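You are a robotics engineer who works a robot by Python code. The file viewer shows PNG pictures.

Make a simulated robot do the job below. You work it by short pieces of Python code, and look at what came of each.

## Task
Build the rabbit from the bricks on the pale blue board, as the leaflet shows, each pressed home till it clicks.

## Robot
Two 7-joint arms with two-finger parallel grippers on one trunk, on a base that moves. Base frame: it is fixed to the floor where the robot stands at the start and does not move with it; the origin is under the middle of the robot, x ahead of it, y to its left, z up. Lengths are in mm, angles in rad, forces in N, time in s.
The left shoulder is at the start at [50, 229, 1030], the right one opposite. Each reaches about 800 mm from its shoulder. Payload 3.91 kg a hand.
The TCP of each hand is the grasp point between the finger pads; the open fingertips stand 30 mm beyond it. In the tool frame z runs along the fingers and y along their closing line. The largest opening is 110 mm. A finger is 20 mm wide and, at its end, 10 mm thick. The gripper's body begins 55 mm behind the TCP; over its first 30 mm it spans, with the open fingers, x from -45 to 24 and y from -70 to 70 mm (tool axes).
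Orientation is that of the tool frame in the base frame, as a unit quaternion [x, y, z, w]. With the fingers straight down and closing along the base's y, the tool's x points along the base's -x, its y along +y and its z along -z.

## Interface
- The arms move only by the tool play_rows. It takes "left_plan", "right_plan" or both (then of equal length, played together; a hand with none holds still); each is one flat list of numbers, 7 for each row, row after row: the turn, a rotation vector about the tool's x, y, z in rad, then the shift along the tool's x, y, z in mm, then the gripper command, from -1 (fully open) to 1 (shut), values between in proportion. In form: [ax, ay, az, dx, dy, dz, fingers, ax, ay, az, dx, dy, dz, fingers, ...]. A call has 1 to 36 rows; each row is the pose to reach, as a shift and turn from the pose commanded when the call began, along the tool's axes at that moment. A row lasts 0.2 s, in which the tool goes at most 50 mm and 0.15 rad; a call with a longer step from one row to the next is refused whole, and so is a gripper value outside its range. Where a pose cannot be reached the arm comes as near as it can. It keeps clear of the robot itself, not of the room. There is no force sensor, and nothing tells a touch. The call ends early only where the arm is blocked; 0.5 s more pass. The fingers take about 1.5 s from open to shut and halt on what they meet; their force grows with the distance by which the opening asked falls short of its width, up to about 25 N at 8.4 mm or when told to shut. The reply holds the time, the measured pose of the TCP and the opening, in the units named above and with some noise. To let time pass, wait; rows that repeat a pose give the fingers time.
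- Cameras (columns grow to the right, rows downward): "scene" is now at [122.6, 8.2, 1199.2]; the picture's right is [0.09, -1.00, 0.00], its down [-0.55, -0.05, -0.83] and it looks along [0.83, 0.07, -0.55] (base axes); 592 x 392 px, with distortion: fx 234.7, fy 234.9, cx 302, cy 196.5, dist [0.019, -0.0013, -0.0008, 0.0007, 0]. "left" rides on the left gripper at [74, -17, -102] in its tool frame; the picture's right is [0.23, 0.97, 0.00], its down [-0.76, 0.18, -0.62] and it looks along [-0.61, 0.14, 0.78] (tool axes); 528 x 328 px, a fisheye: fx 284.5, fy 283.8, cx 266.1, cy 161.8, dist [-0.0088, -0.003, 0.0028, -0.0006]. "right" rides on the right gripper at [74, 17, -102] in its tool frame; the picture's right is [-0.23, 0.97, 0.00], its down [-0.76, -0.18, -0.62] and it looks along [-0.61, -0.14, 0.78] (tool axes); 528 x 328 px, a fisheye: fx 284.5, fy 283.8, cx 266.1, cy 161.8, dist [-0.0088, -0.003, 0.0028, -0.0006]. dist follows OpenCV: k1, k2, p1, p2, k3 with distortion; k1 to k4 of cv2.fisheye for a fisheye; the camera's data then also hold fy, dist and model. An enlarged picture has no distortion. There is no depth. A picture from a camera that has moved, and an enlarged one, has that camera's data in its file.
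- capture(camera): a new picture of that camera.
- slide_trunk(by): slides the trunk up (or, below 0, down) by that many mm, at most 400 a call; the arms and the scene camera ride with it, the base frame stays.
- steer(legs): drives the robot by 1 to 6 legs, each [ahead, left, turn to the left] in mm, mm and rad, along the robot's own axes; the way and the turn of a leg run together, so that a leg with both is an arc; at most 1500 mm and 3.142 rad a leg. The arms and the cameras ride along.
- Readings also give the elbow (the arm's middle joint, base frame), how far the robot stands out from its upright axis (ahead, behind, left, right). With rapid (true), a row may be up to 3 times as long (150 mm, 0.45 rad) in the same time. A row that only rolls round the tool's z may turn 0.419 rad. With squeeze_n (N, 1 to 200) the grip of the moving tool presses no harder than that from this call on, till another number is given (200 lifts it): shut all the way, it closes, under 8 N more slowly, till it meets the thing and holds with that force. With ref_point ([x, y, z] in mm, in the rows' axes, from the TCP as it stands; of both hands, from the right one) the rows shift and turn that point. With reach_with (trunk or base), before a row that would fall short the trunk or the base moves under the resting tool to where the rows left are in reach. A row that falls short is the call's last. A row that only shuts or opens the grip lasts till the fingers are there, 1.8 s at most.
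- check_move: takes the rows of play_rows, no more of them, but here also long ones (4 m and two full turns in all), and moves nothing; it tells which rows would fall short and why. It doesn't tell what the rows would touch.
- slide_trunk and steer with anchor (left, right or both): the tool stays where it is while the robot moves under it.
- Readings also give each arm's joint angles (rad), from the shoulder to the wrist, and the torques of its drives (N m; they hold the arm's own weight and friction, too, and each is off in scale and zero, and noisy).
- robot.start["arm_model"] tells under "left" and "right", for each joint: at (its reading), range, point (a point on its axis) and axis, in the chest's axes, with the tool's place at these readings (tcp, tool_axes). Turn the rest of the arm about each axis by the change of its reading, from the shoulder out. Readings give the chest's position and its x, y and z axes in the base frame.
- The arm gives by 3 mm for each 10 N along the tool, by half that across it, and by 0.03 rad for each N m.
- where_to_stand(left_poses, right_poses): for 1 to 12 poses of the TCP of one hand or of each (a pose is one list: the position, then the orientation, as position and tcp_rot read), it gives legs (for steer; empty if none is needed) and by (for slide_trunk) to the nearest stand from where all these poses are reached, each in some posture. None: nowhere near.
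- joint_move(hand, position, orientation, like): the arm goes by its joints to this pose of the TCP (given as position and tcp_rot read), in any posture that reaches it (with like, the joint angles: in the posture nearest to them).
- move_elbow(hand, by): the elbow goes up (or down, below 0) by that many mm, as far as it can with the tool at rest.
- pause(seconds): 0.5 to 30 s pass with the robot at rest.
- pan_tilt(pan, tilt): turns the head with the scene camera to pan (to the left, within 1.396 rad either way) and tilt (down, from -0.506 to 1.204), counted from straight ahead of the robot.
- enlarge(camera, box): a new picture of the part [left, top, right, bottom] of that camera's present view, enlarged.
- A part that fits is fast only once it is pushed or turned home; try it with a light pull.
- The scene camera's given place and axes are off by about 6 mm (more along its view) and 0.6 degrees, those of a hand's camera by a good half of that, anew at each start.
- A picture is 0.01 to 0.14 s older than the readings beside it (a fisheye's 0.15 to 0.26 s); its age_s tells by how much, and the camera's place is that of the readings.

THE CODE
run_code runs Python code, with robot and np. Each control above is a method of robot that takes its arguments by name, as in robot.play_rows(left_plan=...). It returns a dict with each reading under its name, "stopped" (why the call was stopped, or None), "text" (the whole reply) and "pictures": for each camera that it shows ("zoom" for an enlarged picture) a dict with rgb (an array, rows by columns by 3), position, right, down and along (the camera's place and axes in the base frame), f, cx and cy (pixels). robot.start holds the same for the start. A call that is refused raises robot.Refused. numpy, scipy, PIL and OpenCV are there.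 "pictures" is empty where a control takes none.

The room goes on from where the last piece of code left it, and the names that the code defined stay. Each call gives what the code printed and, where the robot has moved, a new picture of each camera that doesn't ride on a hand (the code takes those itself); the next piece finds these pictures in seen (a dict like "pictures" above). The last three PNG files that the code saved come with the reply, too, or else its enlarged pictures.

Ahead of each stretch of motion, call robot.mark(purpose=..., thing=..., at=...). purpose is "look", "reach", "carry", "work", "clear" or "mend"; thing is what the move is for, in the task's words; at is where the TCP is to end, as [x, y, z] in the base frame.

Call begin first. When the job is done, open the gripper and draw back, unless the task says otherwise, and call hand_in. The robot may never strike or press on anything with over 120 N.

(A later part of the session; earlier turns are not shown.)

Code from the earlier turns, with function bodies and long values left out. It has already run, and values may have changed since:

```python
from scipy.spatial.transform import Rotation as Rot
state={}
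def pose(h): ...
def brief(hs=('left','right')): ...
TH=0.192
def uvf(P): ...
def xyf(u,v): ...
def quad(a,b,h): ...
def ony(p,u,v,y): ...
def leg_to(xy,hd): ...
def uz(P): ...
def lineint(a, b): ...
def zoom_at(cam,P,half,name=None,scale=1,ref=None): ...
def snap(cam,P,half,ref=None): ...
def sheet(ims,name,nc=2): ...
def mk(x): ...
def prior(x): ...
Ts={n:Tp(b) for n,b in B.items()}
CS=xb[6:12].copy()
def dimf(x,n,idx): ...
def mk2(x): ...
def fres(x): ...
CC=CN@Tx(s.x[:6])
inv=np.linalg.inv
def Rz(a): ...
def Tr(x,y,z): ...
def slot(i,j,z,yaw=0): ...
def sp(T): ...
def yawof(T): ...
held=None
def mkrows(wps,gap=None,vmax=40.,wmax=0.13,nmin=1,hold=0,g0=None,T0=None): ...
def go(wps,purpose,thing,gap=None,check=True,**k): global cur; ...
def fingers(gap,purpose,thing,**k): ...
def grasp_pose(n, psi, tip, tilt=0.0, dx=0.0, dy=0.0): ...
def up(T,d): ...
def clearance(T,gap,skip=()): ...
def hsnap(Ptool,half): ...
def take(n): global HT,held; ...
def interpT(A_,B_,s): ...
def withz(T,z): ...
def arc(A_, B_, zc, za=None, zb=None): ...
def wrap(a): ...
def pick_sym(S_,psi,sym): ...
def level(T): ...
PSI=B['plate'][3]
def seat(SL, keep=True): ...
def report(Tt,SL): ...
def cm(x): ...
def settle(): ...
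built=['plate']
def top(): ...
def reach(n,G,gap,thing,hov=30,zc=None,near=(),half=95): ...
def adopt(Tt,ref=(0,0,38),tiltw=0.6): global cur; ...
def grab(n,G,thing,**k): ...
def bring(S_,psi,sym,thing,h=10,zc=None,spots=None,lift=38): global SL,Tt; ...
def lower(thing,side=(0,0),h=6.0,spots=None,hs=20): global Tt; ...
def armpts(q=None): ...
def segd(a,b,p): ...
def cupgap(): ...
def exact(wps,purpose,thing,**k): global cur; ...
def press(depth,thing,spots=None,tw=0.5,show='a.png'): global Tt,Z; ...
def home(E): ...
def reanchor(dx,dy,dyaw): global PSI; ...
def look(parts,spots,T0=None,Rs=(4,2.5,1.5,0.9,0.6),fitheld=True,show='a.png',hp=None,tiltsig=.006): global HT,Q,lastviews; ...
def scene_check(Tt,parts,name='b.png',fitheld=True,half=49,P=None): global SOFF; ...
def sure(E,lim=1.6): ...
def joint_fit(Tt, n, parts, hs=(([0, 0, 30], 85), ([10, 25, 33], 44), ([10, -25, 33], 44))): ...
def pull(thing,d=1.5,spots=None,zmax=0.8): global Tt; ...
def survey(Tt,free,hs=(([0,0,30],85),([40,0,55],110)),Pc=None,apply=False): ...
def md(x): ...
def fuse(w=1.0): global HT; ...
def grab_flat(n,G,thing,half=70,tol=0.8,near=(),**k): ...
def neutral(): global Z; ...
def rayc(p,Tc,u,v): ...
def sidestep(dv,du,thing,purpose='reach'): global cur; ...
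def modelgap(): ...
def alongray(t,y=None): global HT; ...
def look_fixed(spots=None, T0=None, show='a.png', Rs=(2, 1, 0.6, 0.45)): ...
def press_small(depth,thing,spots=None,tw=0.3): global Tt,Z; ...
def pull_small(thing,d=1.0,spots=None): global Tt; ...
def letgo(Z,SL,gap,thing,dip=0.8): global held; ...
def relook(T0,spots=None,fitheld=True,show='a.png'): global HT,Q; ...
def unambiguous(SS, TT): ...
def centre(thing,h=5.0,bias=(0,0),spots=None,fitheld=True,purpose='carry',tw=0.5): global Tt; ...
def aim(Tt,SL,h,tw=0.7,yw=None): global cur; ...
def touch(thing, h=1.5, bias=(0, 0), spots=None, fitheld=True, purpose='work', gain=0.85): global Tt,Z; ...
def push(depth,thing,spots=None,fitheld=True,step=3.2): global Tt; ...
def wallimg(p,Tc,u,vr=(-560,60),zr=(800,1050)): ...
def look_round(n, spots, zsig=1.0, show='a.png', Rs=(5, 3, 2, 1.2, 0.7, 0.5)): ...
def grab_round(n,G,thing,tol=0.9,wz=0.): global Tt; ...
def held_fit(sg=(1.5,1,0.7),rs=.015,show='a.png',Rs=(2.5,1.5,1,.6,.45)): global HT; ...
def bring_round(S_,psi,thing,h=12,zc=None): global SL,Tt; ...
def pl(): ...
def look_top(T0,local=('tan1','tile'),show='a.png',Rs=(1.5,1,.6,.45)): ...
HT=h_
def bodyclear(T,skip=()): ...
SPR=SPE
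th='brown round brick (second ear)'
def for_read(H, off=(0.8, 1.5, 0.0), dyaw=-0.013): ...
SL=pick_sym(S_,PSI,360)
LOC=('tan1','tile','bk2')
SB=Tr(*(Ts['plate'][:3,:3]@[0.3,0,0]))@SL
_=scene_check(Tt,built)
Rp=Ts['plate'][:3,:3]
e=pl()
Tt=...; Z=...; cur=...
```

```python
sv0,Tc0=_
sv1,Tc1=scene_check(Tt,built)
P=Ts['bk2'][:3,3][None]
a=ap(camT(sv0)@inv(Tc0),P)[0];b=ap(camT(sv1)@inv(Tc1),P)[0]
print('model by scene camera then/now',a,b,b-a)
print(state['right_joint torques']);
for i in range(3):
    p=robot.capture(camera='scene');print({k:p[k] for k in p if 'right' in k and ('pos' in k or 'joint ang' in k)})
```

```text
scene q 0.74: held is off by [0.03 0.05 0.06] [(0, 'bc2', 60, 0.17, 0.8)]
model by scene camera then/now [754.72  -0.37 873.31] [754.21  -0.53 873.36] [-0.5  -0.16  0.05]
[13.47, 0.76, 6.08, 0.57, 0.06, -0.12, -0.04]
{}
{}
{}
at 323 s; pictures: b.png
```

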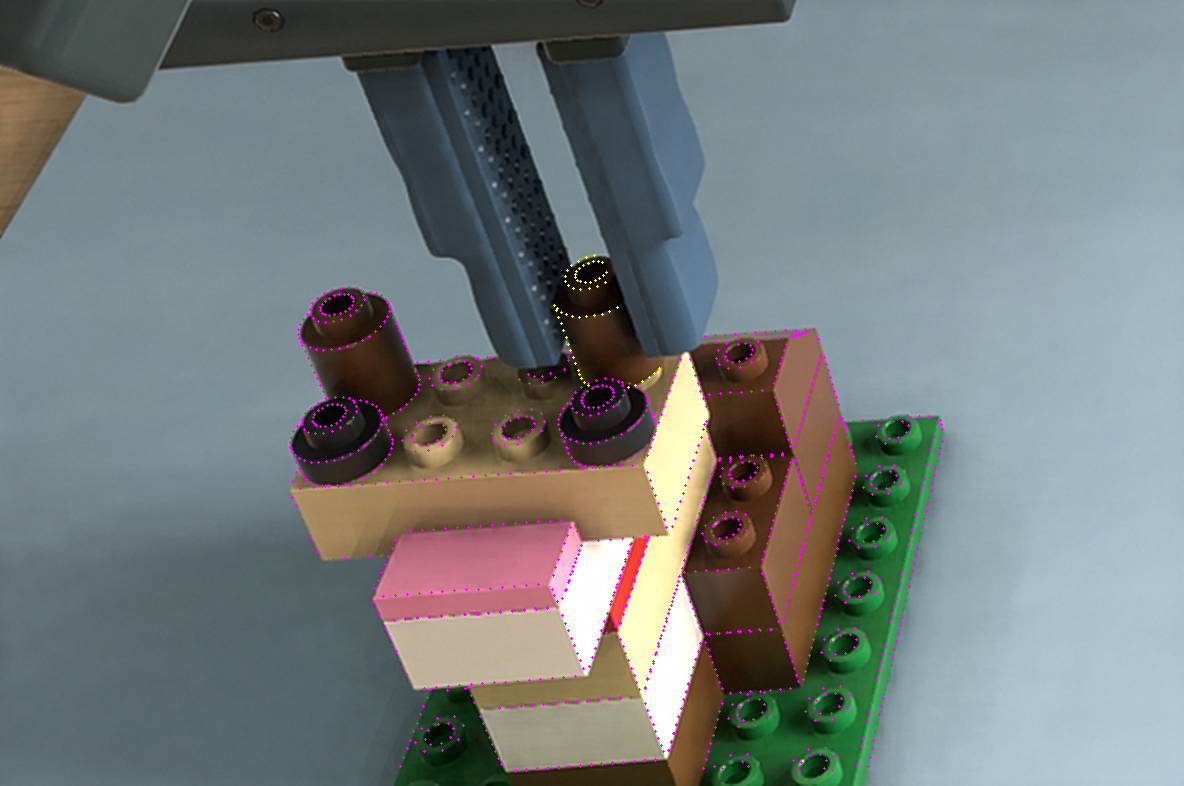

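```python
cur=Tt.copy();Z=up(Tr(*(Rp@[0.3,-0.45,0]))@Tt,-4.33)
exact([up(Z,5.6)],'mend',th+' (line up with the stud)');settle();brief(['right']);Tt=look_top(cur,local=LOC);e=pl()
```

```text
right [762.    4.7 925.5] yaw 0.188 z-axis [0.002, -0.004, -1.0] gap 14.7 q [1.482, 0.808, -1.408, 1.588, -1.632, 1.676, -1.543] elbow [808.3, -290.1, 1085.0]
t 324.4 stopped None base [287.3, -296.6, 1.015] chest z 1102.7 out [563.0, 295.0, 595.0, 506.0]
 fit q 0.79 (n 1293) held 1.00 | seen-read [ 2.47  2.7  -0.05] [ -3.75   0.84 -15.43] | seen-cmd [ 0.85 -0.55 -0.4 ]
 local shift [-0.03 -0.13  0.07] [('tan1', 128, 0.08, 0.81), ('tile', 23, 0.16, 1.0), ('bk2', 83, 0.13, 0.77), ('tan1', 44, 0.1, 0.93), ('bk2', 80, 0.12, 0.9)]
 in plate axes [ 0.53 -0.48  5.28]
at 324 s; pictures: scene, a.png
```

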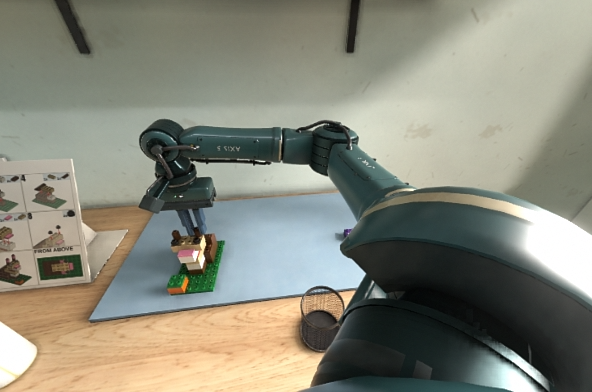

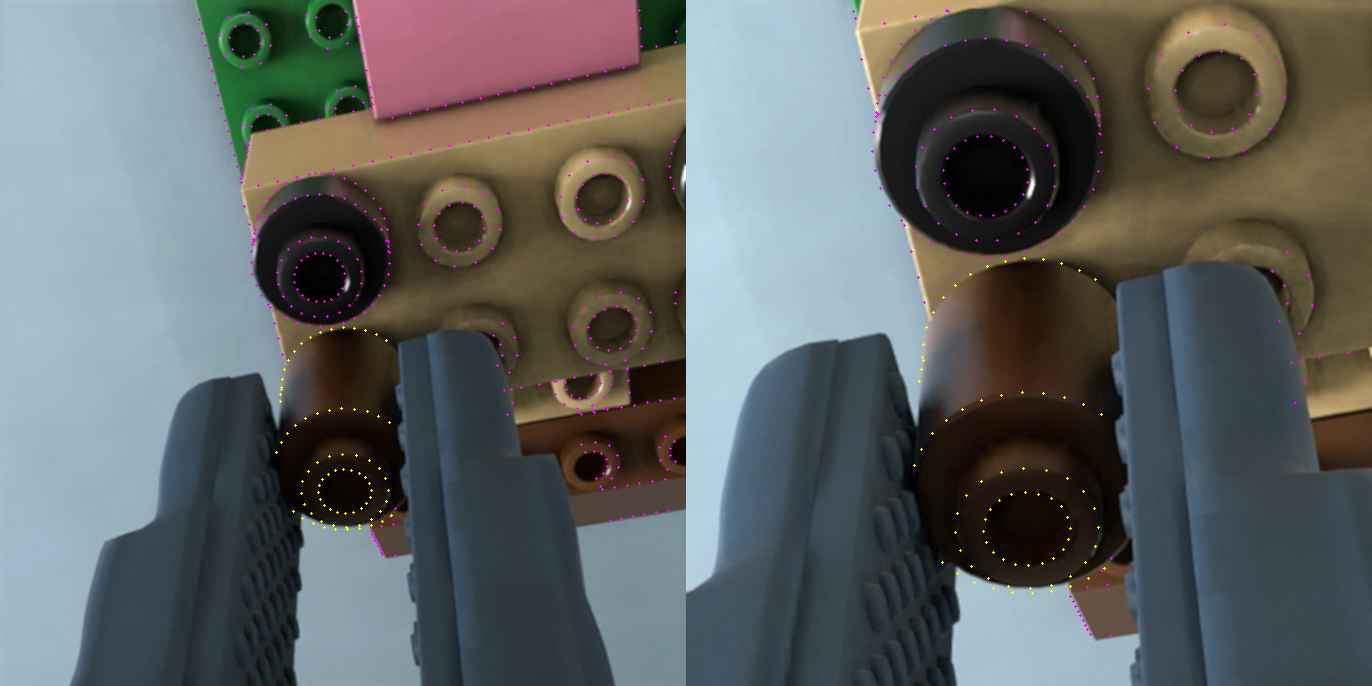

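```python
cur=Tt.copy();Z=up(Tr(*(Rp@[-0.3,0.33,0]))@Tt,-5.28);Za=up(Tr(*(Rp@[-0.1,0.1,0]))@Tt,-5.28)
exact([up(Za,4.4),up(Za,3.4),up(Z,2.6),up(Z,1.7)],'work',th+' (onto the stud)');settle();brief(['right']);Tt=look_top(up(Z,3),local=LOC);e=pl()
```

```text
right [762.    4.9 923.3] yaw 0.188 z-axis [0.002, -0.004, -1.0] gap 14.7 q [1.478, 0.808, -1.41, 1.588, -1.635, 1.67, -1.543] elbow [807.0, -289.0, 1085.1]
t 325.9 stopped None base [287.3, -296.6, 1.015] chest z 1102.7 out [563.0, 295.0, 595.0, 506.0]
 fit q 0.79 (n 1279) held 1.00 | seen-read [3.05 2.55 0.94] [ -3.37  -2.57 -13.12] | seen-cmd [-0.22  0.17  1.58]
 local shift [-0.03 -0.13  0.07] [('tan1', 126, 0.08, 0.87), ('tile', 24, 0.16, 1.0), ('bk2', 82, 0.13, 0.77), ('tan1', 48, 0.1, 0.92), ('bk2', 82, 0.13, 0.87)]
 in plate axes [ 0.01 -0.05  3.34]
at 326 s; pictures: scene, a.png
```

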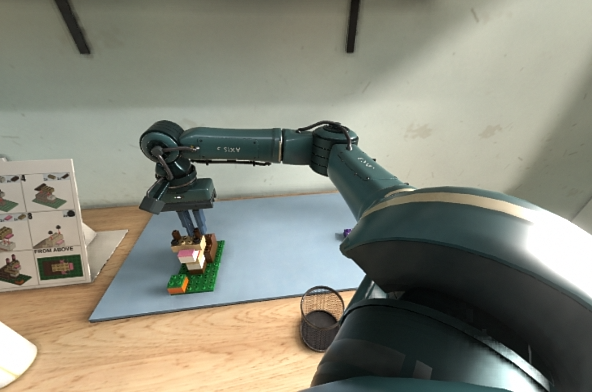

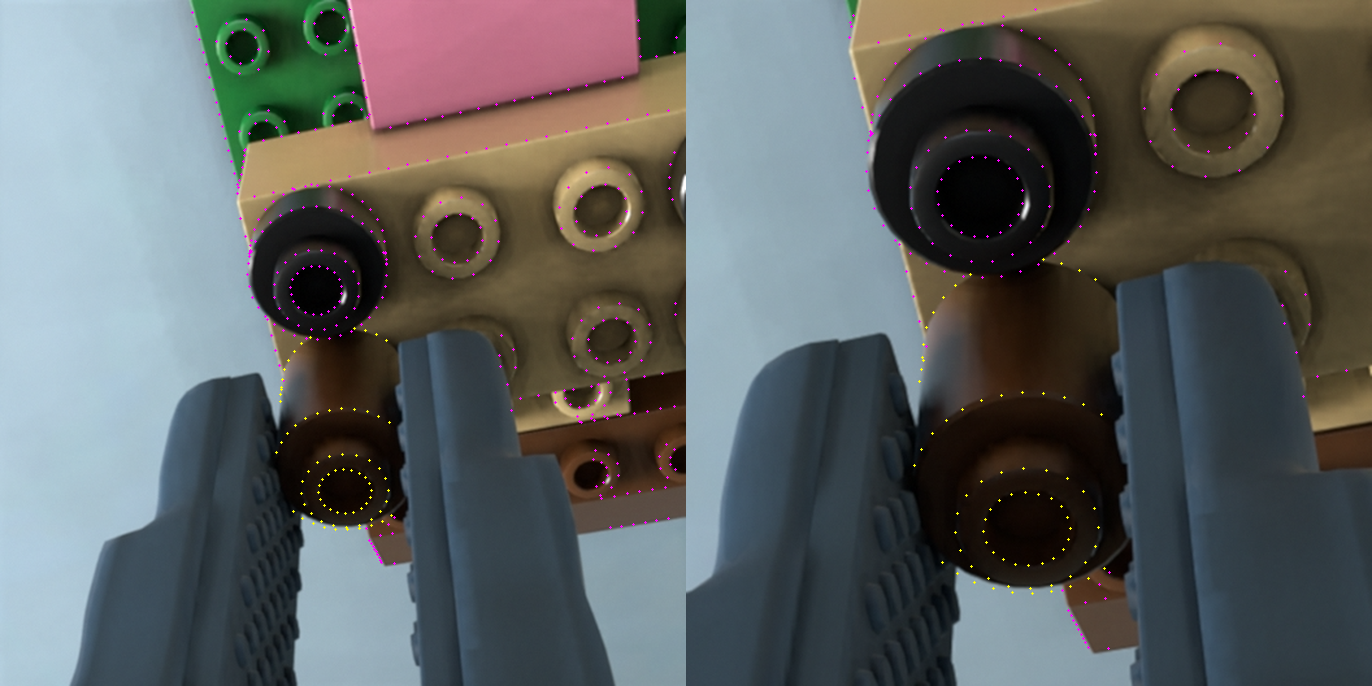

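```python
E=push(3.4,th,spots=SPR,fitheld=False);Tt=look_top(Tt,local=LOC);e=pl();print(state['right_finger_gap']);_=scene_check(Tt,built)
if abs(e[2])<0.6:
    neutral();ok=pull_small(th,d=0.7,spots=SPR)
n2='pk2'
print(uvf(Ts[n2][:3,3]))
import inspect
```

```text
[10.95, 0.25, 4.51, 0.71, 0.11, -0.32, -0.06]
 fit q 0.79 (n 1288) held 1.00 | seen-read [ 3.1   3.32 -0.34] [ -2.54  -1.62 -14.69] | seen-cmd [-0.26  0.16  3.48]
 part in slot frame: xyz [0.08 0.05 0.08] rot mrad [ 0.41 -1.78 28.37]
 fit q 0.78 (n 1286) held 1.00 | seen-read [ 3.09  3.31 -0.35] [ -2.57  -1.68 -14.73] | seen-cmd [-0.27  0.16  3.47]
 local shift [-0.02 -0.14  0.08] [('tan1', 127, 0.08, 0.89), ('tile', 25, 0.16, 1.0), ('bk2', 82, 0.13, 0.78), ('tan1', 52, 0.11, 0.92), ('bk2', 83, 0.12, 0.86)]
 in plate axes [-0.01 -0.05  0.16]
14.7
 scene q 0.75: held is off by [-0.01  0.03  0.01] [(0, 'bc2', 54, 0.17, 0.78)]
 fit q 0.70 (n 1149) held 1.00 | seen-read [ 2.78  2.94 -0.88] [-7.3  -2.22 -5.97] | seen-cmd [-0.42 -0.08  0.23]
 part in slot frame: xyz [-0.12  0.07  1.08] rot mrad [ 2.15 -3.84 20.27]
 NOT SURE
[1022.91 -600.11]
at 329 s; pictures: scene, a.png, b.png, c.png
```

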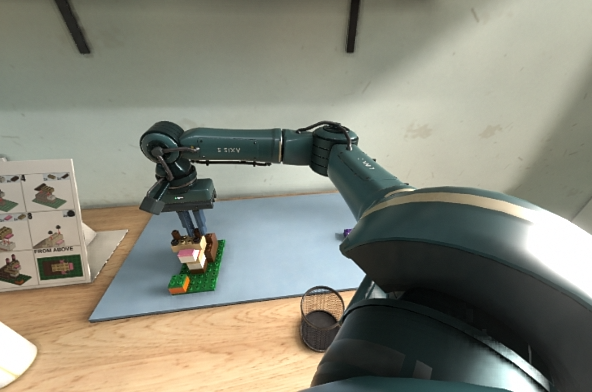

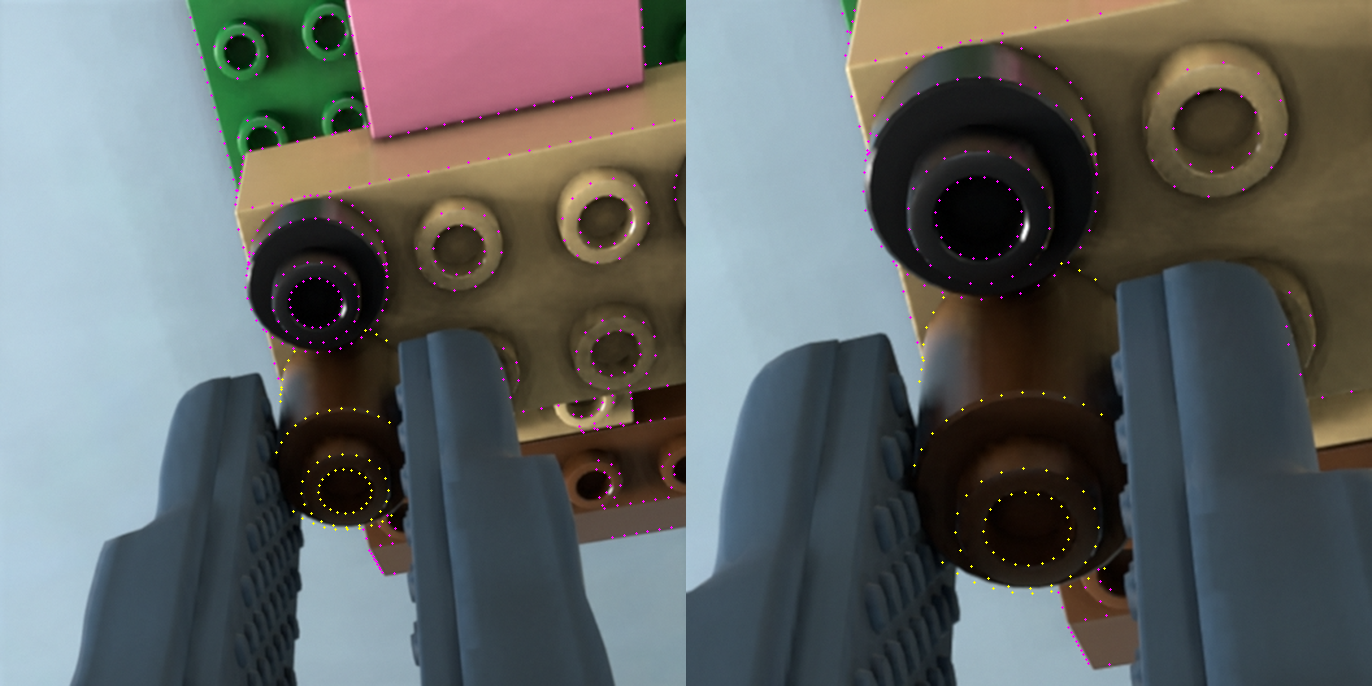

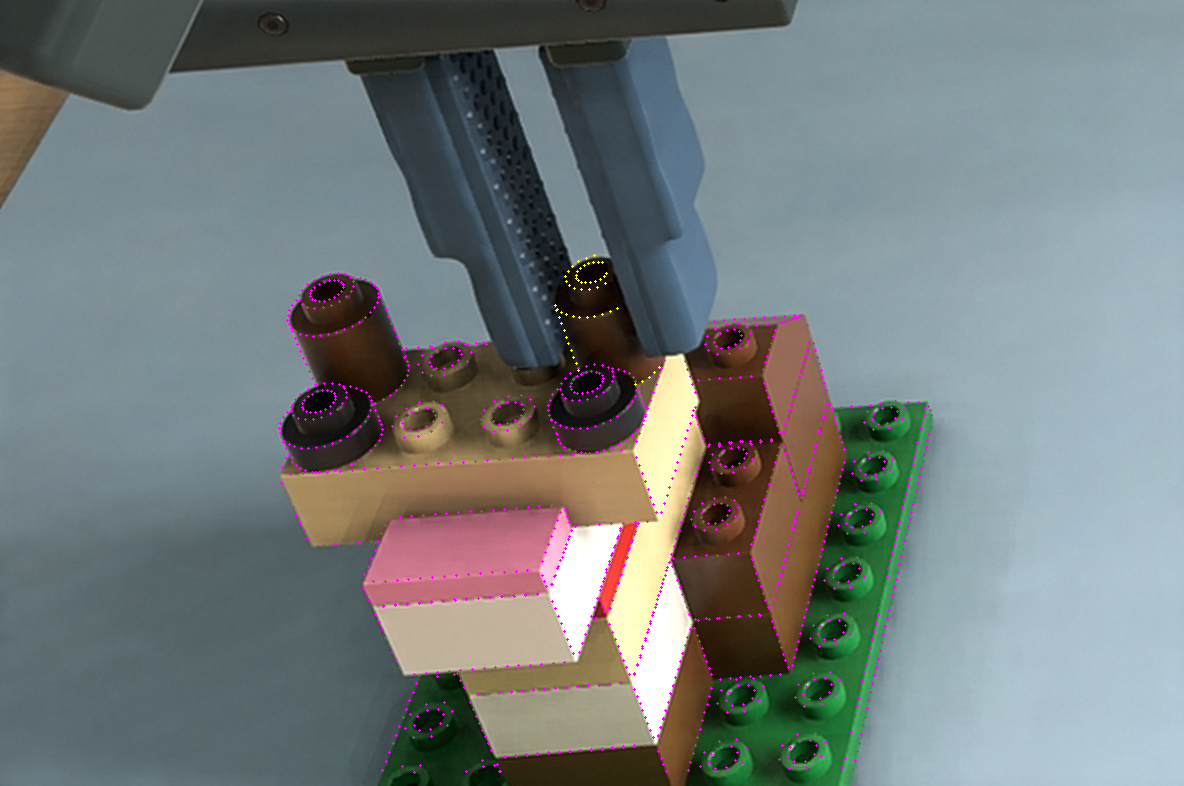

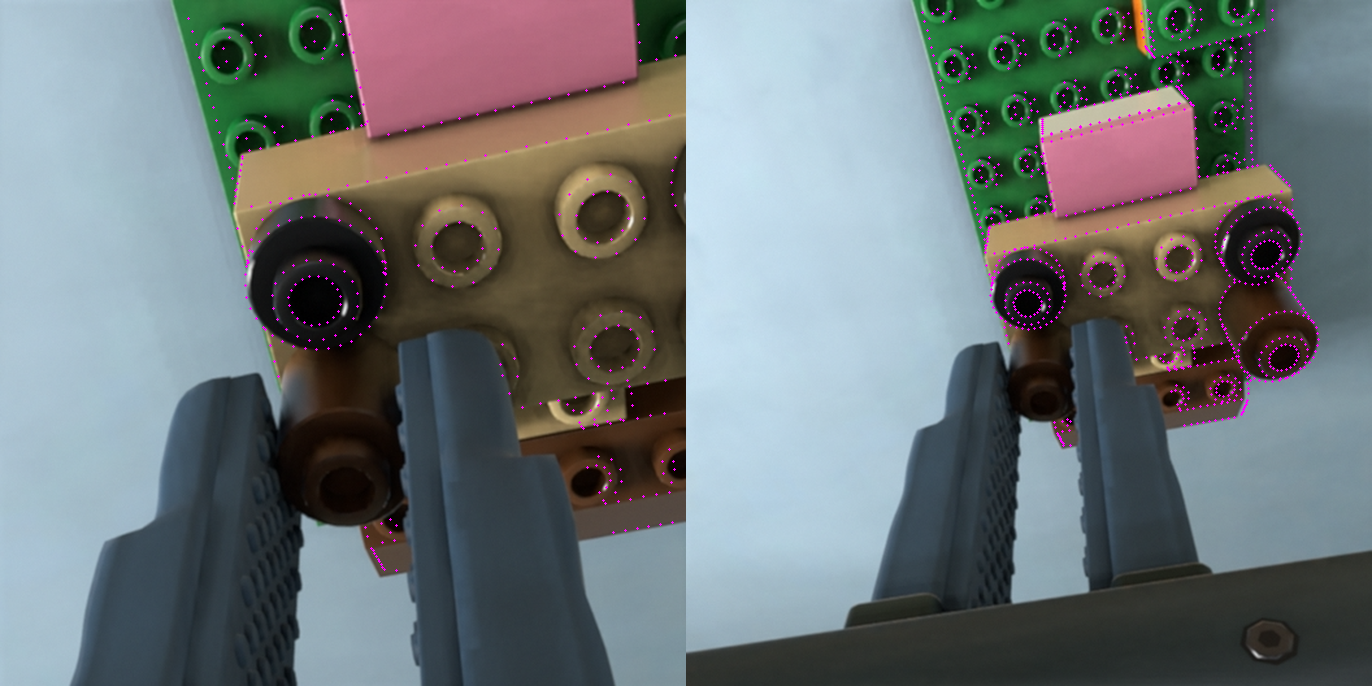

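```python
vs=[hsnap(P,h) for P,h in SPR];gap=state['right_finger_gap']
best=None
for ax in(-0.04,-0.02,0,0.02,0.04):
    P0=SL[:3,3];Tv=Tr(*P0)@T4([0,0,0],Rot.from_rotvec(Rp@[ax,0,0]))@Tr(*(-P0))@up(Z,0.1)
    def model(x,Tv=Tv):
        T=Tv@Tr(*HT[:3,3])@Tx(x)@Tr(*(-HT[:3,3]))
        for p in vs: p['occ']=[(T,handprims(gap)),(T@HT,GE[held]['prims'])]
        return [T@CC]*2,[Ts]*2
    x,info=fit(vs,model,np.zeros(6),[built]*2,Rs=(2.5,1.5,1,.6,.45),xs=[1,1,1,.005,.005,.005],prior=lambda x:x/np.array([3,3,3,.05,.05,.05]))
    q=sum(i[2]*i[4] for i in info)/sum(i[2] for i in info);T=model(x)[0][0]@inv(CC)
    E=inv(SL)@T@HT;print(ax,round(q,2),E[:3,3],Rot.from_matrix(E[:3,:3]).as_rotvec()*1000)
    if best is None or q>best[0]: best=(q,T)
T=best[1]
for p in vs: p['occ']=[(T,handprims(gap))]
sheet([overlay(p,T@CC,{**Ts,held:T@HT},built+[held],1.3,{held:(255,255,0)}) for p in vs],'a.png')
sv2=snap('scene',Ts['tan1'][:3,3]+[0,0,-20],60);overlay(sv2,camT(sv2)@Tx(CS),Ts,[],2).save('b.png')
```

```text
-0.04 0.65 [-0.67  0.18  2.65] [-36.17  19.72   8.18]
-0.02 0.7 [-0.33  0.05  1.54] [-9.68  4.   15.21]
0 0.7 [-0.13  0.07  1.11] [ 2.14 -3.78 20.16]
0.02 0.79 [0.13 0.04 0.17] [ 20.2  -14.6   22.85]
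0.04 0.79 [0.13 0.04 0.17] [ 20.2  -14.6   22.85]
at 329 s; pictures: a.png, b.png
```

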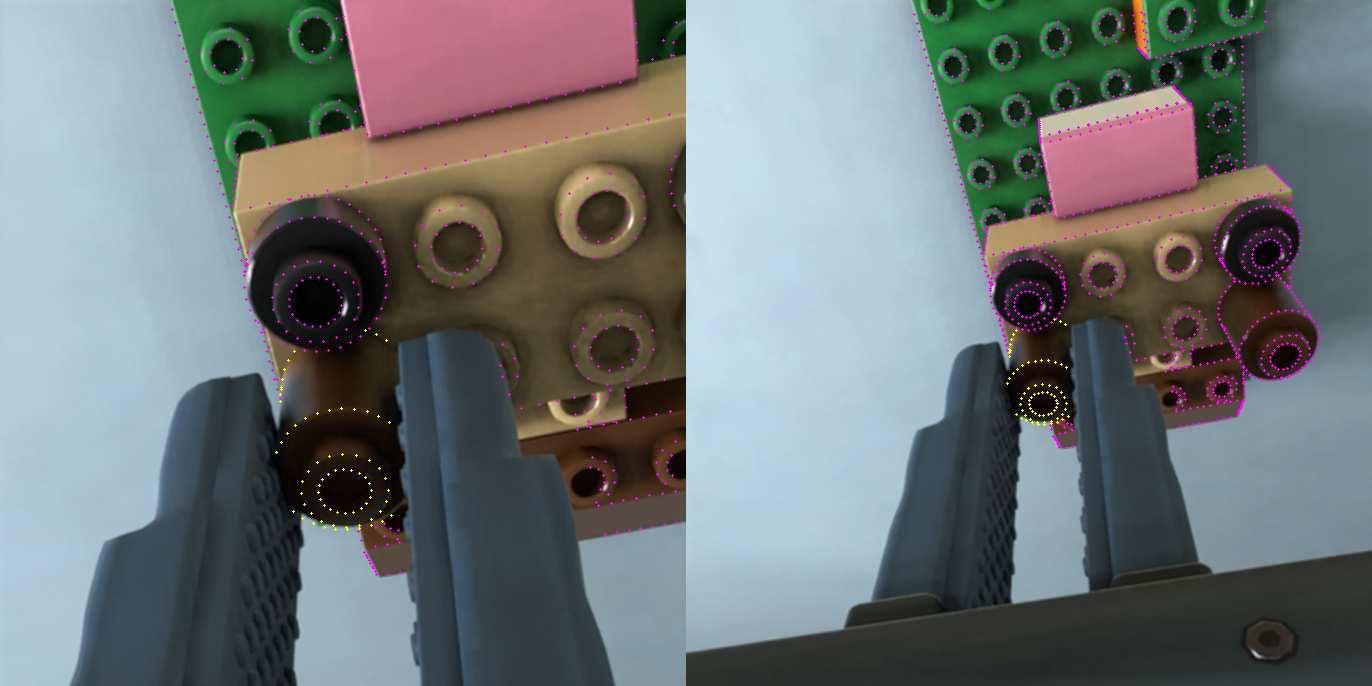

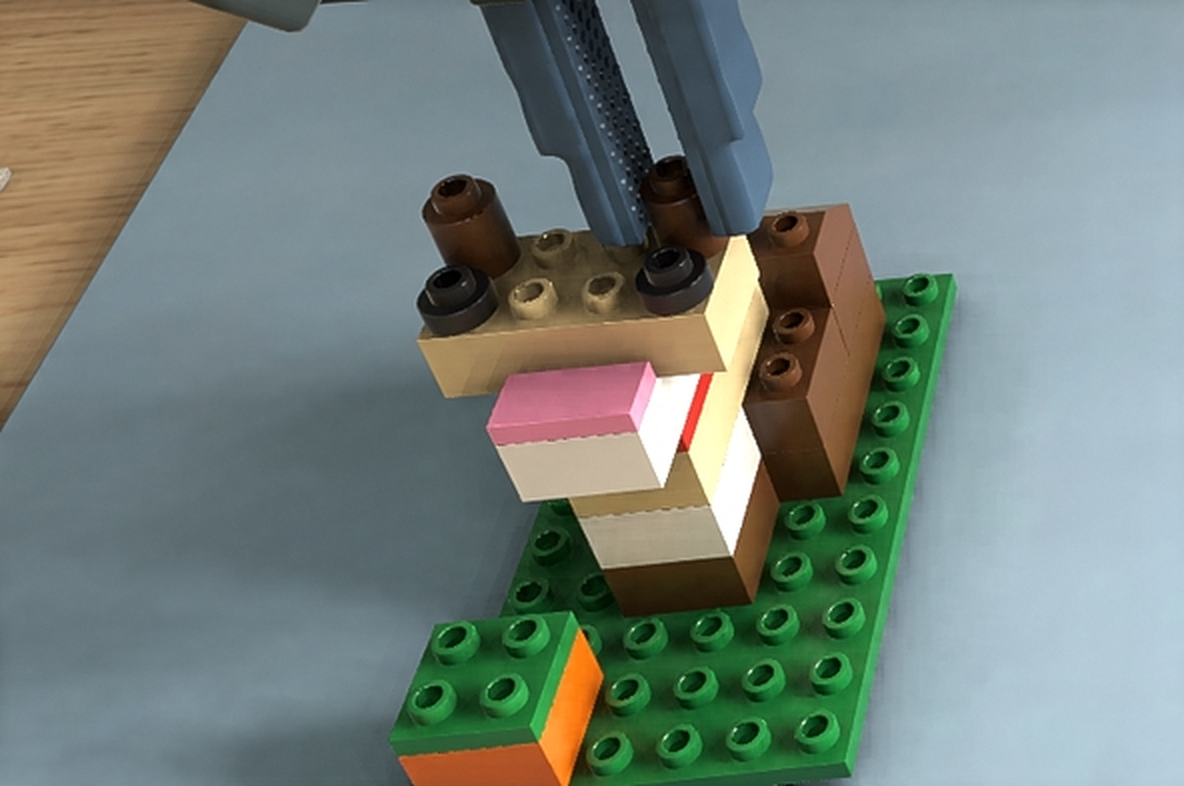

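```python
letgo(Z,SL,23,th,dip=3.0)
go([up(Z,12),up(Z,26)],'clear',th,gap=30,g0=1);settle()
Tt=look(built,SPR,T0=cur,Rs=(4,2.5,1.5,.9,.6),fitheld=False,show='a.png');_=survey(Tt,['bc1','bc2','bk1','bk2'],hs=SPR,Pc=Ts['tan1'][:3,3])
n='pk2';th='pink round brick (first ear tip)'
cur=T4(*pose('right'))
def wallgap(T):
    a=np.array([[x,y,z] for x in(-45,24) for y in(-70,70) for z in(-55,-85)]+[[x,y,30] for x in(-10,10) for y in(-25,25)])
    return round(1078-max(uvf(p)[0] for p in ap(T,a)))
for tl in(0.08,0.12,0.16):
  for ps in(TH-0.05,TH-0.15):
    G=grasp_pose(n,ps,8.5,tilt=tl);Gr=Tr(-3.4,2.2,0)@G
    print(tl,round(ps,2),wallgap(G),robot.check_move(right_plan=mkrows([up(cur,5),withz(interpT(cur,Gr,.85),890),up(Gr,42),up(Gr,22),Gr],30)[0])['text'][:200])
```

```text
fit q 0.74 (n 1635) held 1.00 | seen-read [2.95 3.69 0.33] [ -4.09  -2.04 -11.25] | seen-cmd [-1.51 -0.02 -0.68]
  bc1 [ 0.23 -0.05  0.03] [(22, 0.12, 0.86), (99, 0.21, 0.67), (96, 0.23, 0.73)]
  bc2 [ 0.06  0.15 -0.09] [(99, 0.09, 0.83), (97, 0.22, 0.61), (92, 0.22, 0.63)]
  bk1 [ 0.26  0.06 -0.07] [(20, 0.17, 0.85), (82, 0.22, 0.68), (95, 0.26, 0.56)]
  bk2 [-0.01  0.16 -0.01] [(78, 0.1, 0.76), (77, 0.2, 0.64), (94, 0.26, 0.52)]
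0.08 0.14 14 every row is in reach
0.08 0.04 7 every row is in reach
0.12 0.14 17 every row is in reach
0.12 0.04 11 every row is in reach
0.16 0.14 21 every row is in reach
0.16 0.04 14 every row is in reach
at 332 s; pictures: scene, a.png
```

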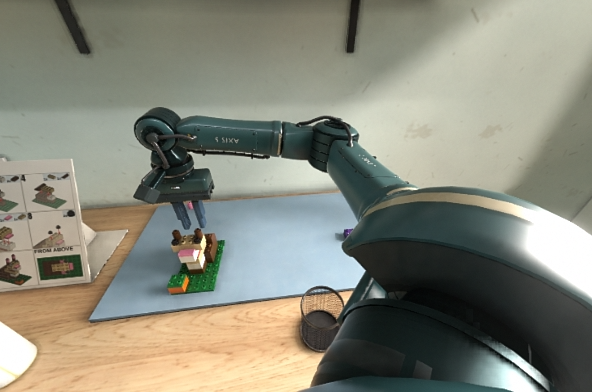

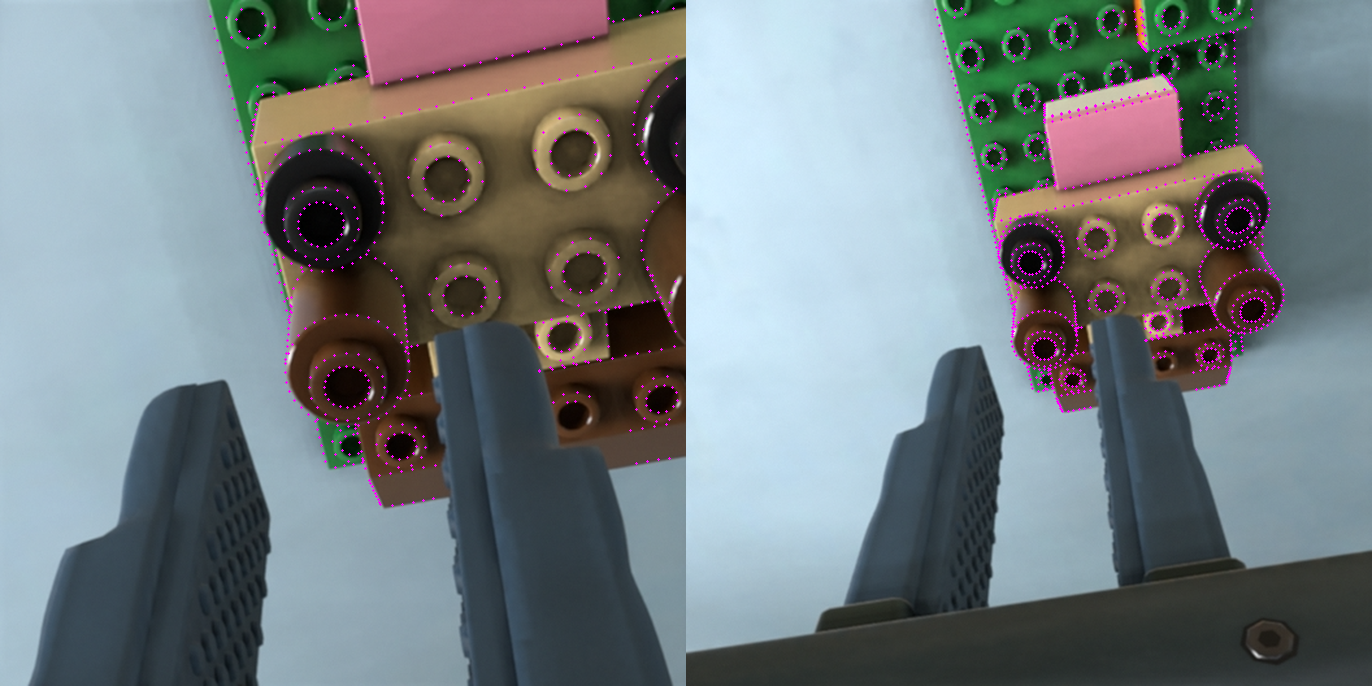

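```python
G=grasp_pose(n,TH-0.08,8.5,tilt=0.16);Gr=Tr(-3.4,2.2,0)@G;print(wallgap(G))
w1=withz(interpT(cur,Gr,.85),885);w1[:3,:3]=Gr[:3,:3]
go([withz(interpT(cur,Gr,.08),cur[2,3]+2),w1,up(Gr,42),up(Gr,23)],'reach',th,gap=30);settle();brief(['right']);print(cupgap(),modelgap())
T2=look_round(n,[([3,0,42],48)],Rs=(7,5,3,2,1.2,.7,.5))
sv2=snap('scene',Ts[n][:3,3]+[0,0,70],49);overlay(sv2,camT(sv2)@Tx(CS),Ts,[],2).save('b.png')
```

```text
19
right [1109.8 -393.3  832.9] yaw 0.114 z-axis [0.163, 0.019, -0.987] gap 30.2 q [1.239, 1.433, -1.52, 0.801, -1.449, 1.182, -2.88] elbow [797.2, -481.7, 1082.9]
t 336.2 stopped None base [287.3, -296.6, 1.015] chest z 1103.2 out [452.0, 295.0, 595.0, 797.0]
191 415
 round fit [(112, 0.11, 0.92)] seen-read [ 2.3  -4.17 -0.66] seen-cmd [ 1.78 -4.32  1.33]
at 336 s; pictures: scene, a.png, b.png
```

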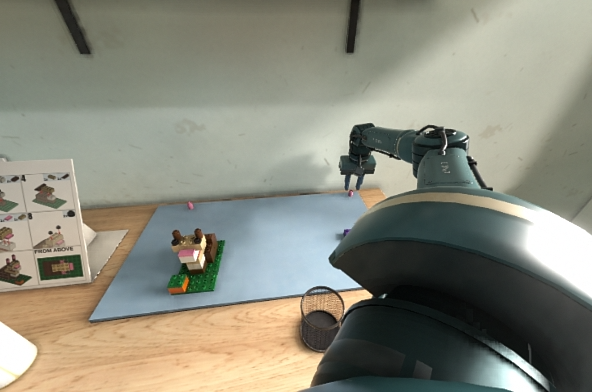

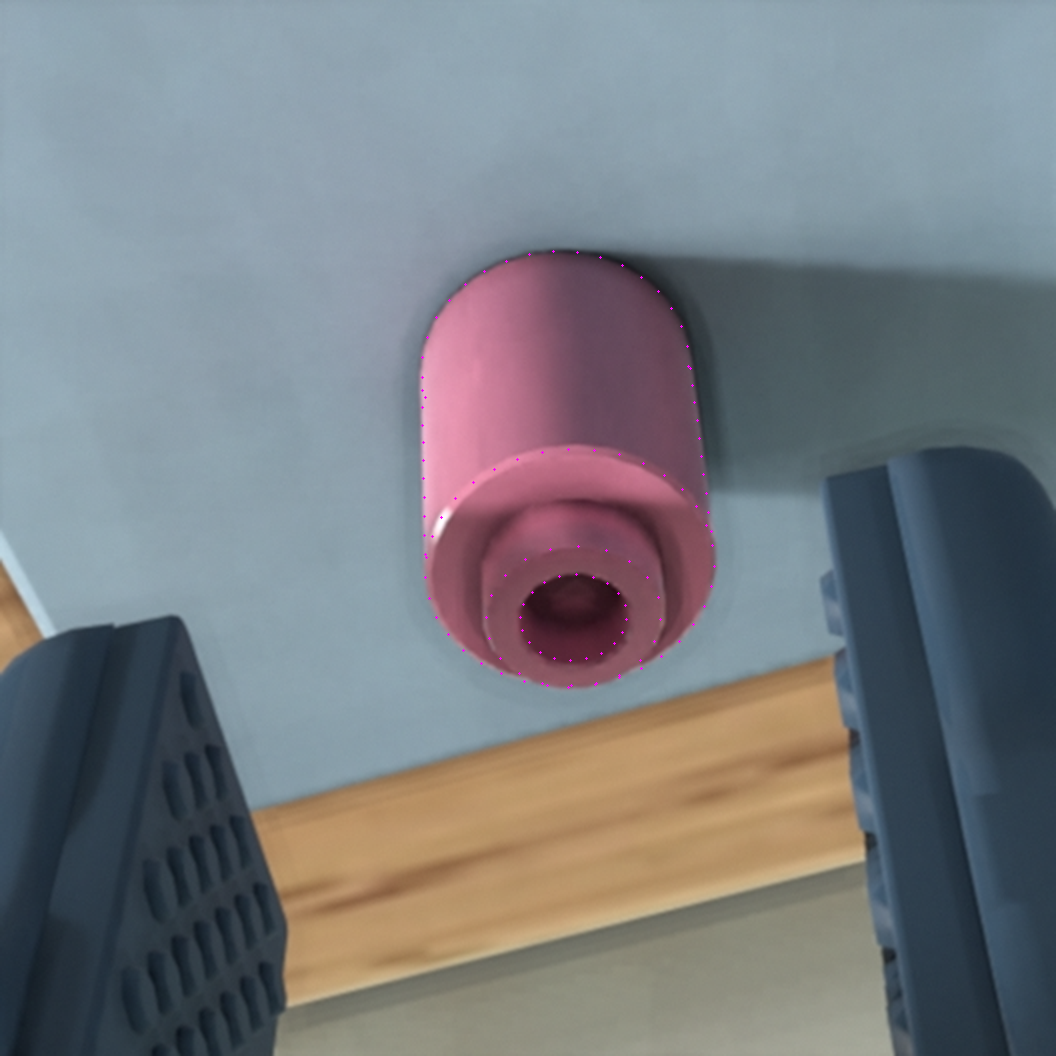

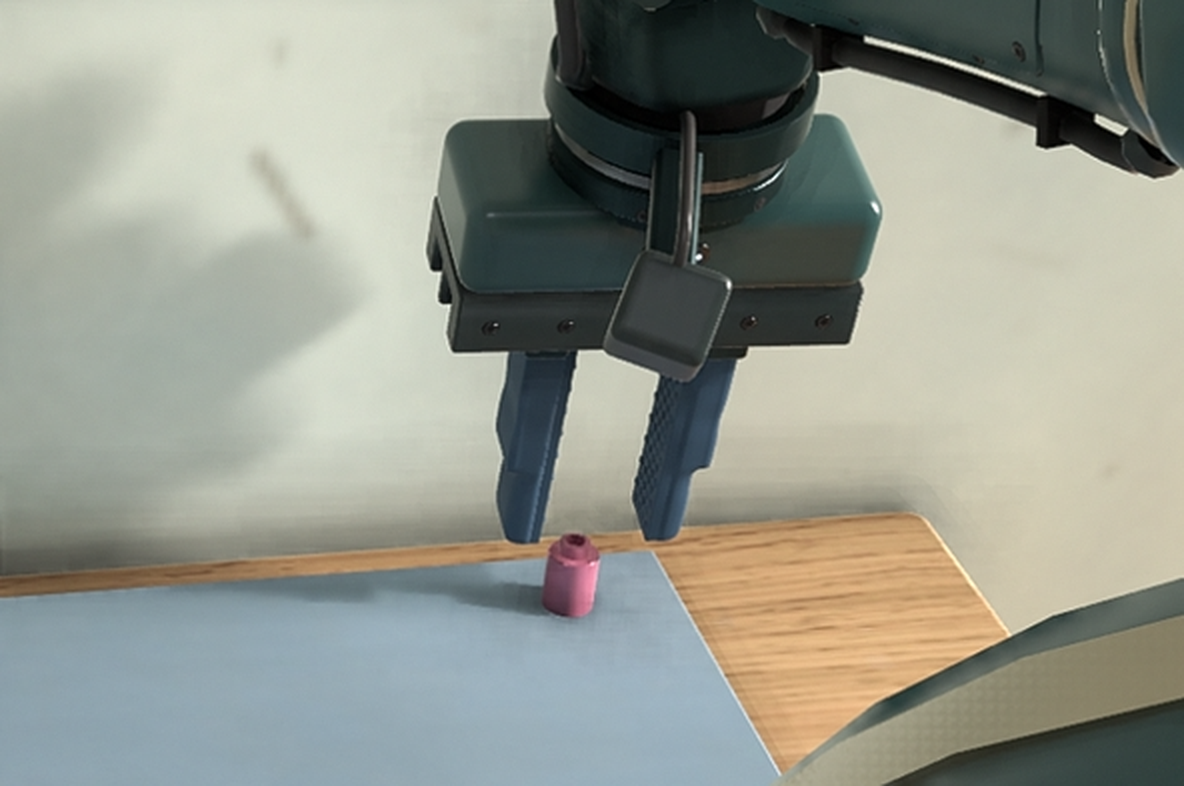

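```python
adopt(T2,ref=(0,0,30),tiltw=0.5)
go([up(G,17),up(G,7),G],'reach',th,vmax=10);settle()
Tt=look_round(n,[([0,0,28],44)],show='a.png',Rs=(5,3,2,1.2,.7,.5))
e=ap(inv(G),ap(Tt,np.array([[0,0,30.]])))[0]-[0,0,30];print(' tips off (tool axes)',e)
adopt(Tt,ref=(0,0,30),tiltw=0)
if abs(e[2])>2 or np.abs(e[:2]).max()>1.6: exact([G],'reach',th)
fingers(0,'reach',th);settle();take(n);print(' gap',state['right_finger_gap'],'in hand',HT[:3,3])
held_fit(show='c.png');brief(['right']);print(HT)
```

```text
seen-cmd rot (base axes, mrad) [ 2.39 -3.94  3.61]
 round fit [(112, 0.09, 0.92)] seen-read [ 2.91 -3.73 -0.61] seen-cmd [ 1.42  1.61 -1.24]
 tips off (tool axes) [-1.29  1.48  1.48]
 seen-cmd rot (base axes, mrad) [ 1.56  3.01 -3.49]
 gap 14.8 in hand [ 2.64 -1.49 36.91]
 held fit [(0, 'pk2', 82, 0.08, 0.9)] [ 2.69 -0.33 37.05] [-5.35  1.06]
right [1111.2 -389.8  806.4] yaw 0.107 z-axis [0.159, 0.02, -0.987] gap 14.8 q [1.178, 1.377, -1.529, 0.723, -1.393, 1.133, -2.909] elbow [801.1, -470.0, 1074.5]
t 339.0 stopped None base [287.3, -296.6, 1.015] chest z 1103.2 out [452.0, 295.0, 595.0, 798.0]
[[-0.98 -0.11 -0.16  2.69]
 [-0.11  0.99  0.01 -0.33]
 [ 0.16  0.02 -0.99 37.05]
 [ 0.    0.    0.    1.  ]]
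at 339 s; pictures: scene, a.png, c.png
```

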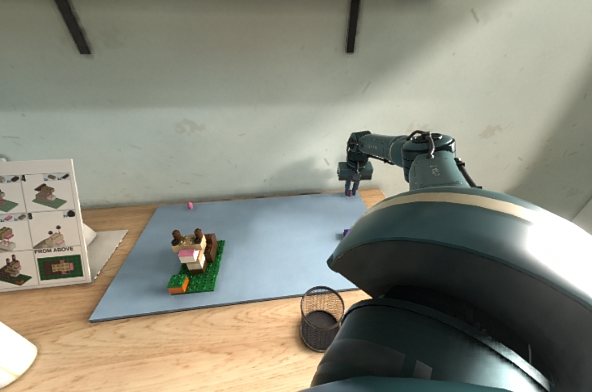

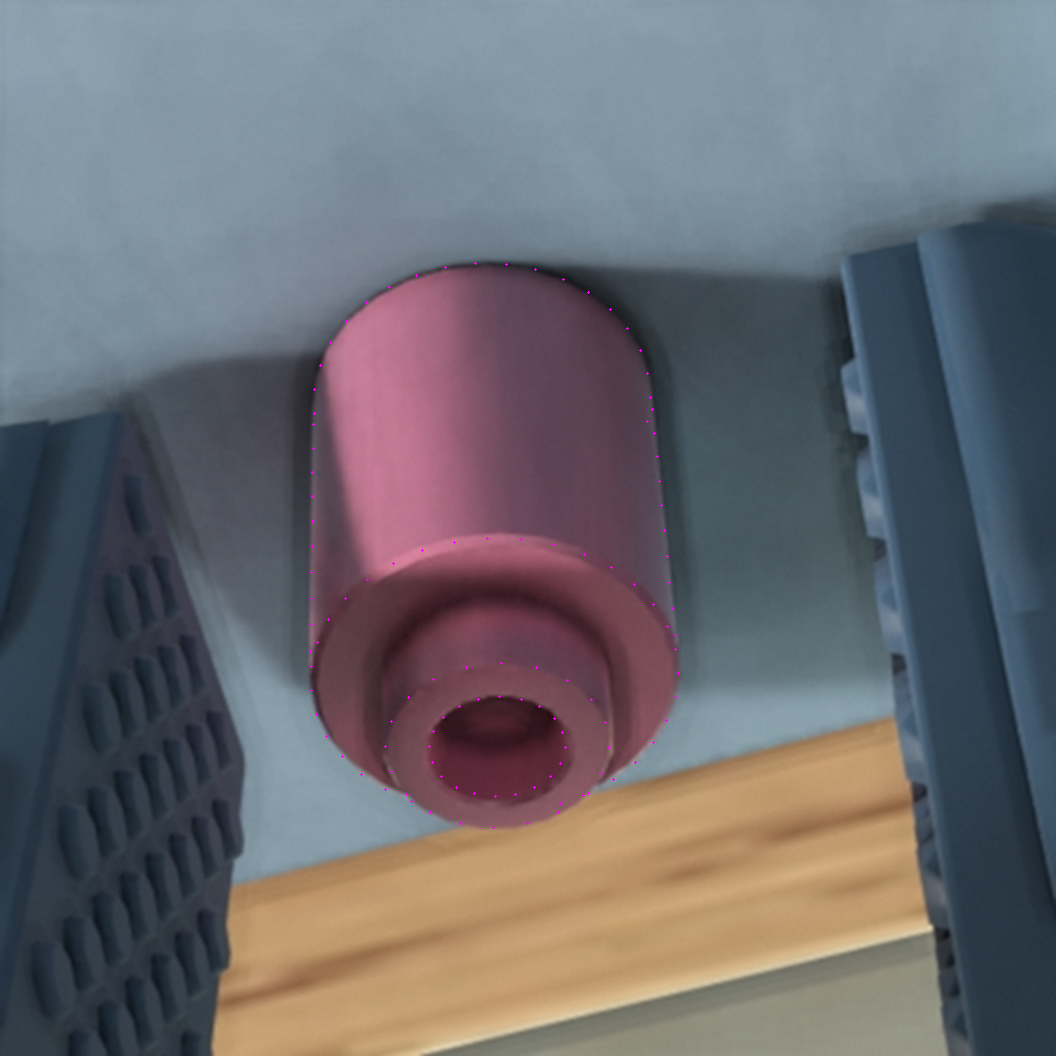

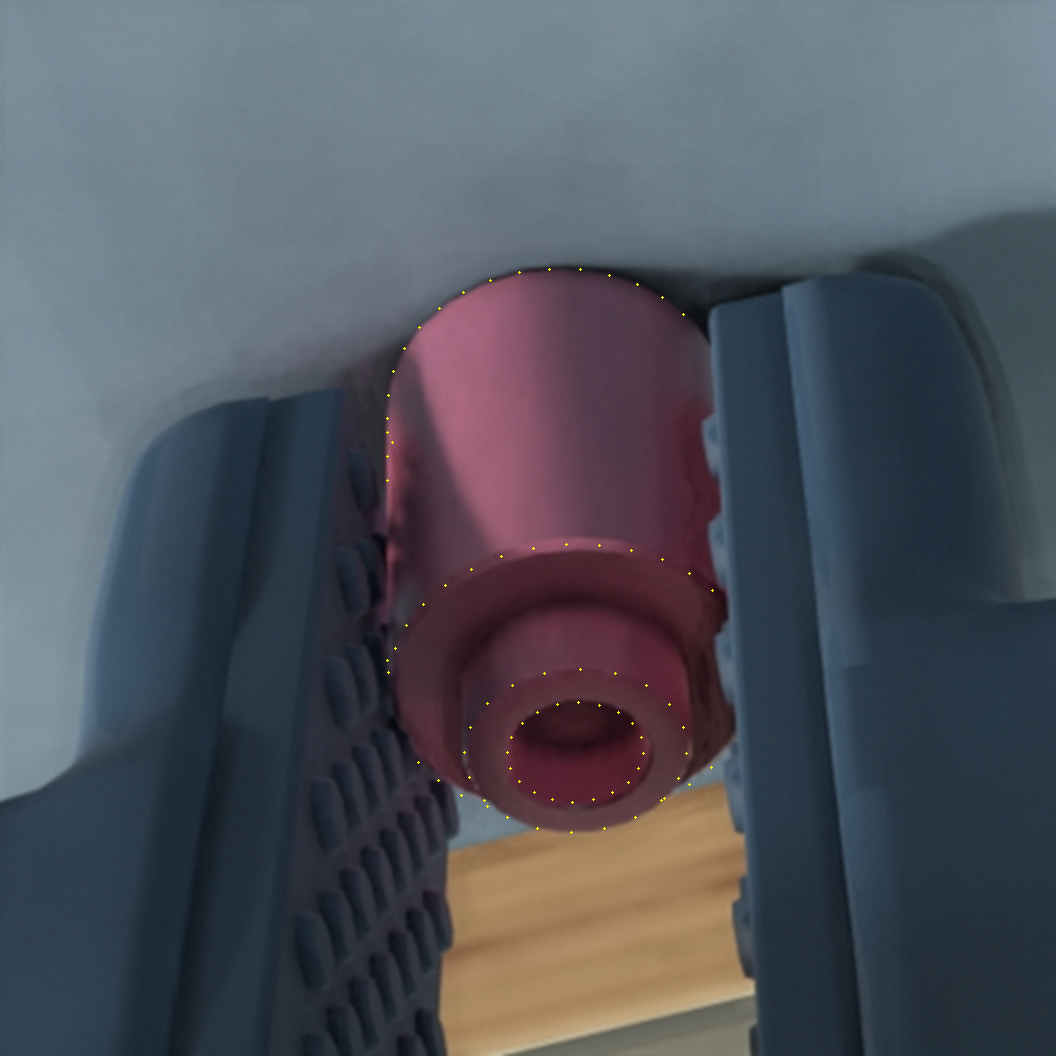

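```python
S_=slot(5,4,128+.9);SL=pick_sym(S_,PSI,360);H=up(seat(SL,False),12);print(H[:3,3],clearance(seat(SL,False),15.6),clearance(seat(SL,False),24),bodyclear(seat(SL,False)))
cur=T4(*pose('right'));Hr=for_read(H,off=(2.8,2.8,0))
zc=H[2,3]+10
w=[Tr(-2,0,15)@cur,withz(interpT(cur,Hr,.14),868),withz(interpT(cur,Hr,.6),zc),withz(interpT(cur,Hr,.94),zc),Hr]
go(w,'carry',th);settle();brief(['right'])
held_fit(sg=(.7,.3,.4),show='c.png',Rs=(1.2,.8,.5));print(HT)
SPR=[([12,0,52],75),([20,0,80],125)]
Tt=look(built,SPR,T0=H,Rs=(6,4,2.5,1.2,.7,.5),fitheld=False,show=None)
LOC=('tan1','bc2','bk2');Tt=look_top(Tt,local=LOC);pl();report(Tt,SL);_=scene_check(Tt,built)
```

```text
[761.44   6.82 948.23] {'bk2': 14.5, 'bc2': 3.1} {'bk2': 14.6, 'bc2': 6.5} {'body': (83.1, 'bc2'), 'cam': (97.4, 'bc2')}
right [758.3   4.6 949.7] yaw 0.201 z-axis [0.153, 0.033, -0.988] gap 14.8 q [1.517, 0.812, -1.393, 1.702, -1.749, 1.728, -1.464] elbow [807.3, -288.9, 1092.8]
t 343.1 stopped None base [287.3, -296.6, 1.015] chest z 1103.6 out [553.0, 295.0, 595.0, 507.0]
 held fit [(0, 'pk2', 88, 0.08, 0.91)] [ 2.76 -0.22 37.07] [-0.53  2.31]
[[-0.98 -0.11 -0.16  2.76]
 [-0.11  0.99  0.01 -0.22]
 [ 0.16  0.02 -0.99 37.07]
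 [ 0.    0.    0.    1.  ]]
 fit q 0.76 (n 1653) held 1.00 | seen-read [ 0.6   2.19 -0.58] [ -2.33   0.03 -10.67] | seen-cmd [2.03 2.61 1.21]
 fit q 0.76 (n 1649) held 1.00 | seen-read [ 0.61  2.19 -0.55] [ -2.31   0.09 -11.  ] | seen-cmd [2.03 2.61 1.24]
 local shift [ 0.   -0.09  0.03] [('tan1', 163, 0.07, 0.88), ('bc2', 62, 0.15, 0.74), ('bk2', 84, 0.11, 0.74), ('tan1', 41, 0.09, 0.88), ('bc2', 64, 0.08, 0.91), ('bk2', 38, 0.16, 0.89)]
 in plate axes [-1.1   0.06 13.22]
 part in slot frame: xyz [-1.1  -0.06 13.22] rot mrad [-1.79  8.47 29.56]
 scene q 0.71: held is off by [0.22 0.19 0.37] [(0, 'pk2', 57, 0.12, 0.79)]
at 343 s; pictures: scene, c.png, a.png, b.png
```

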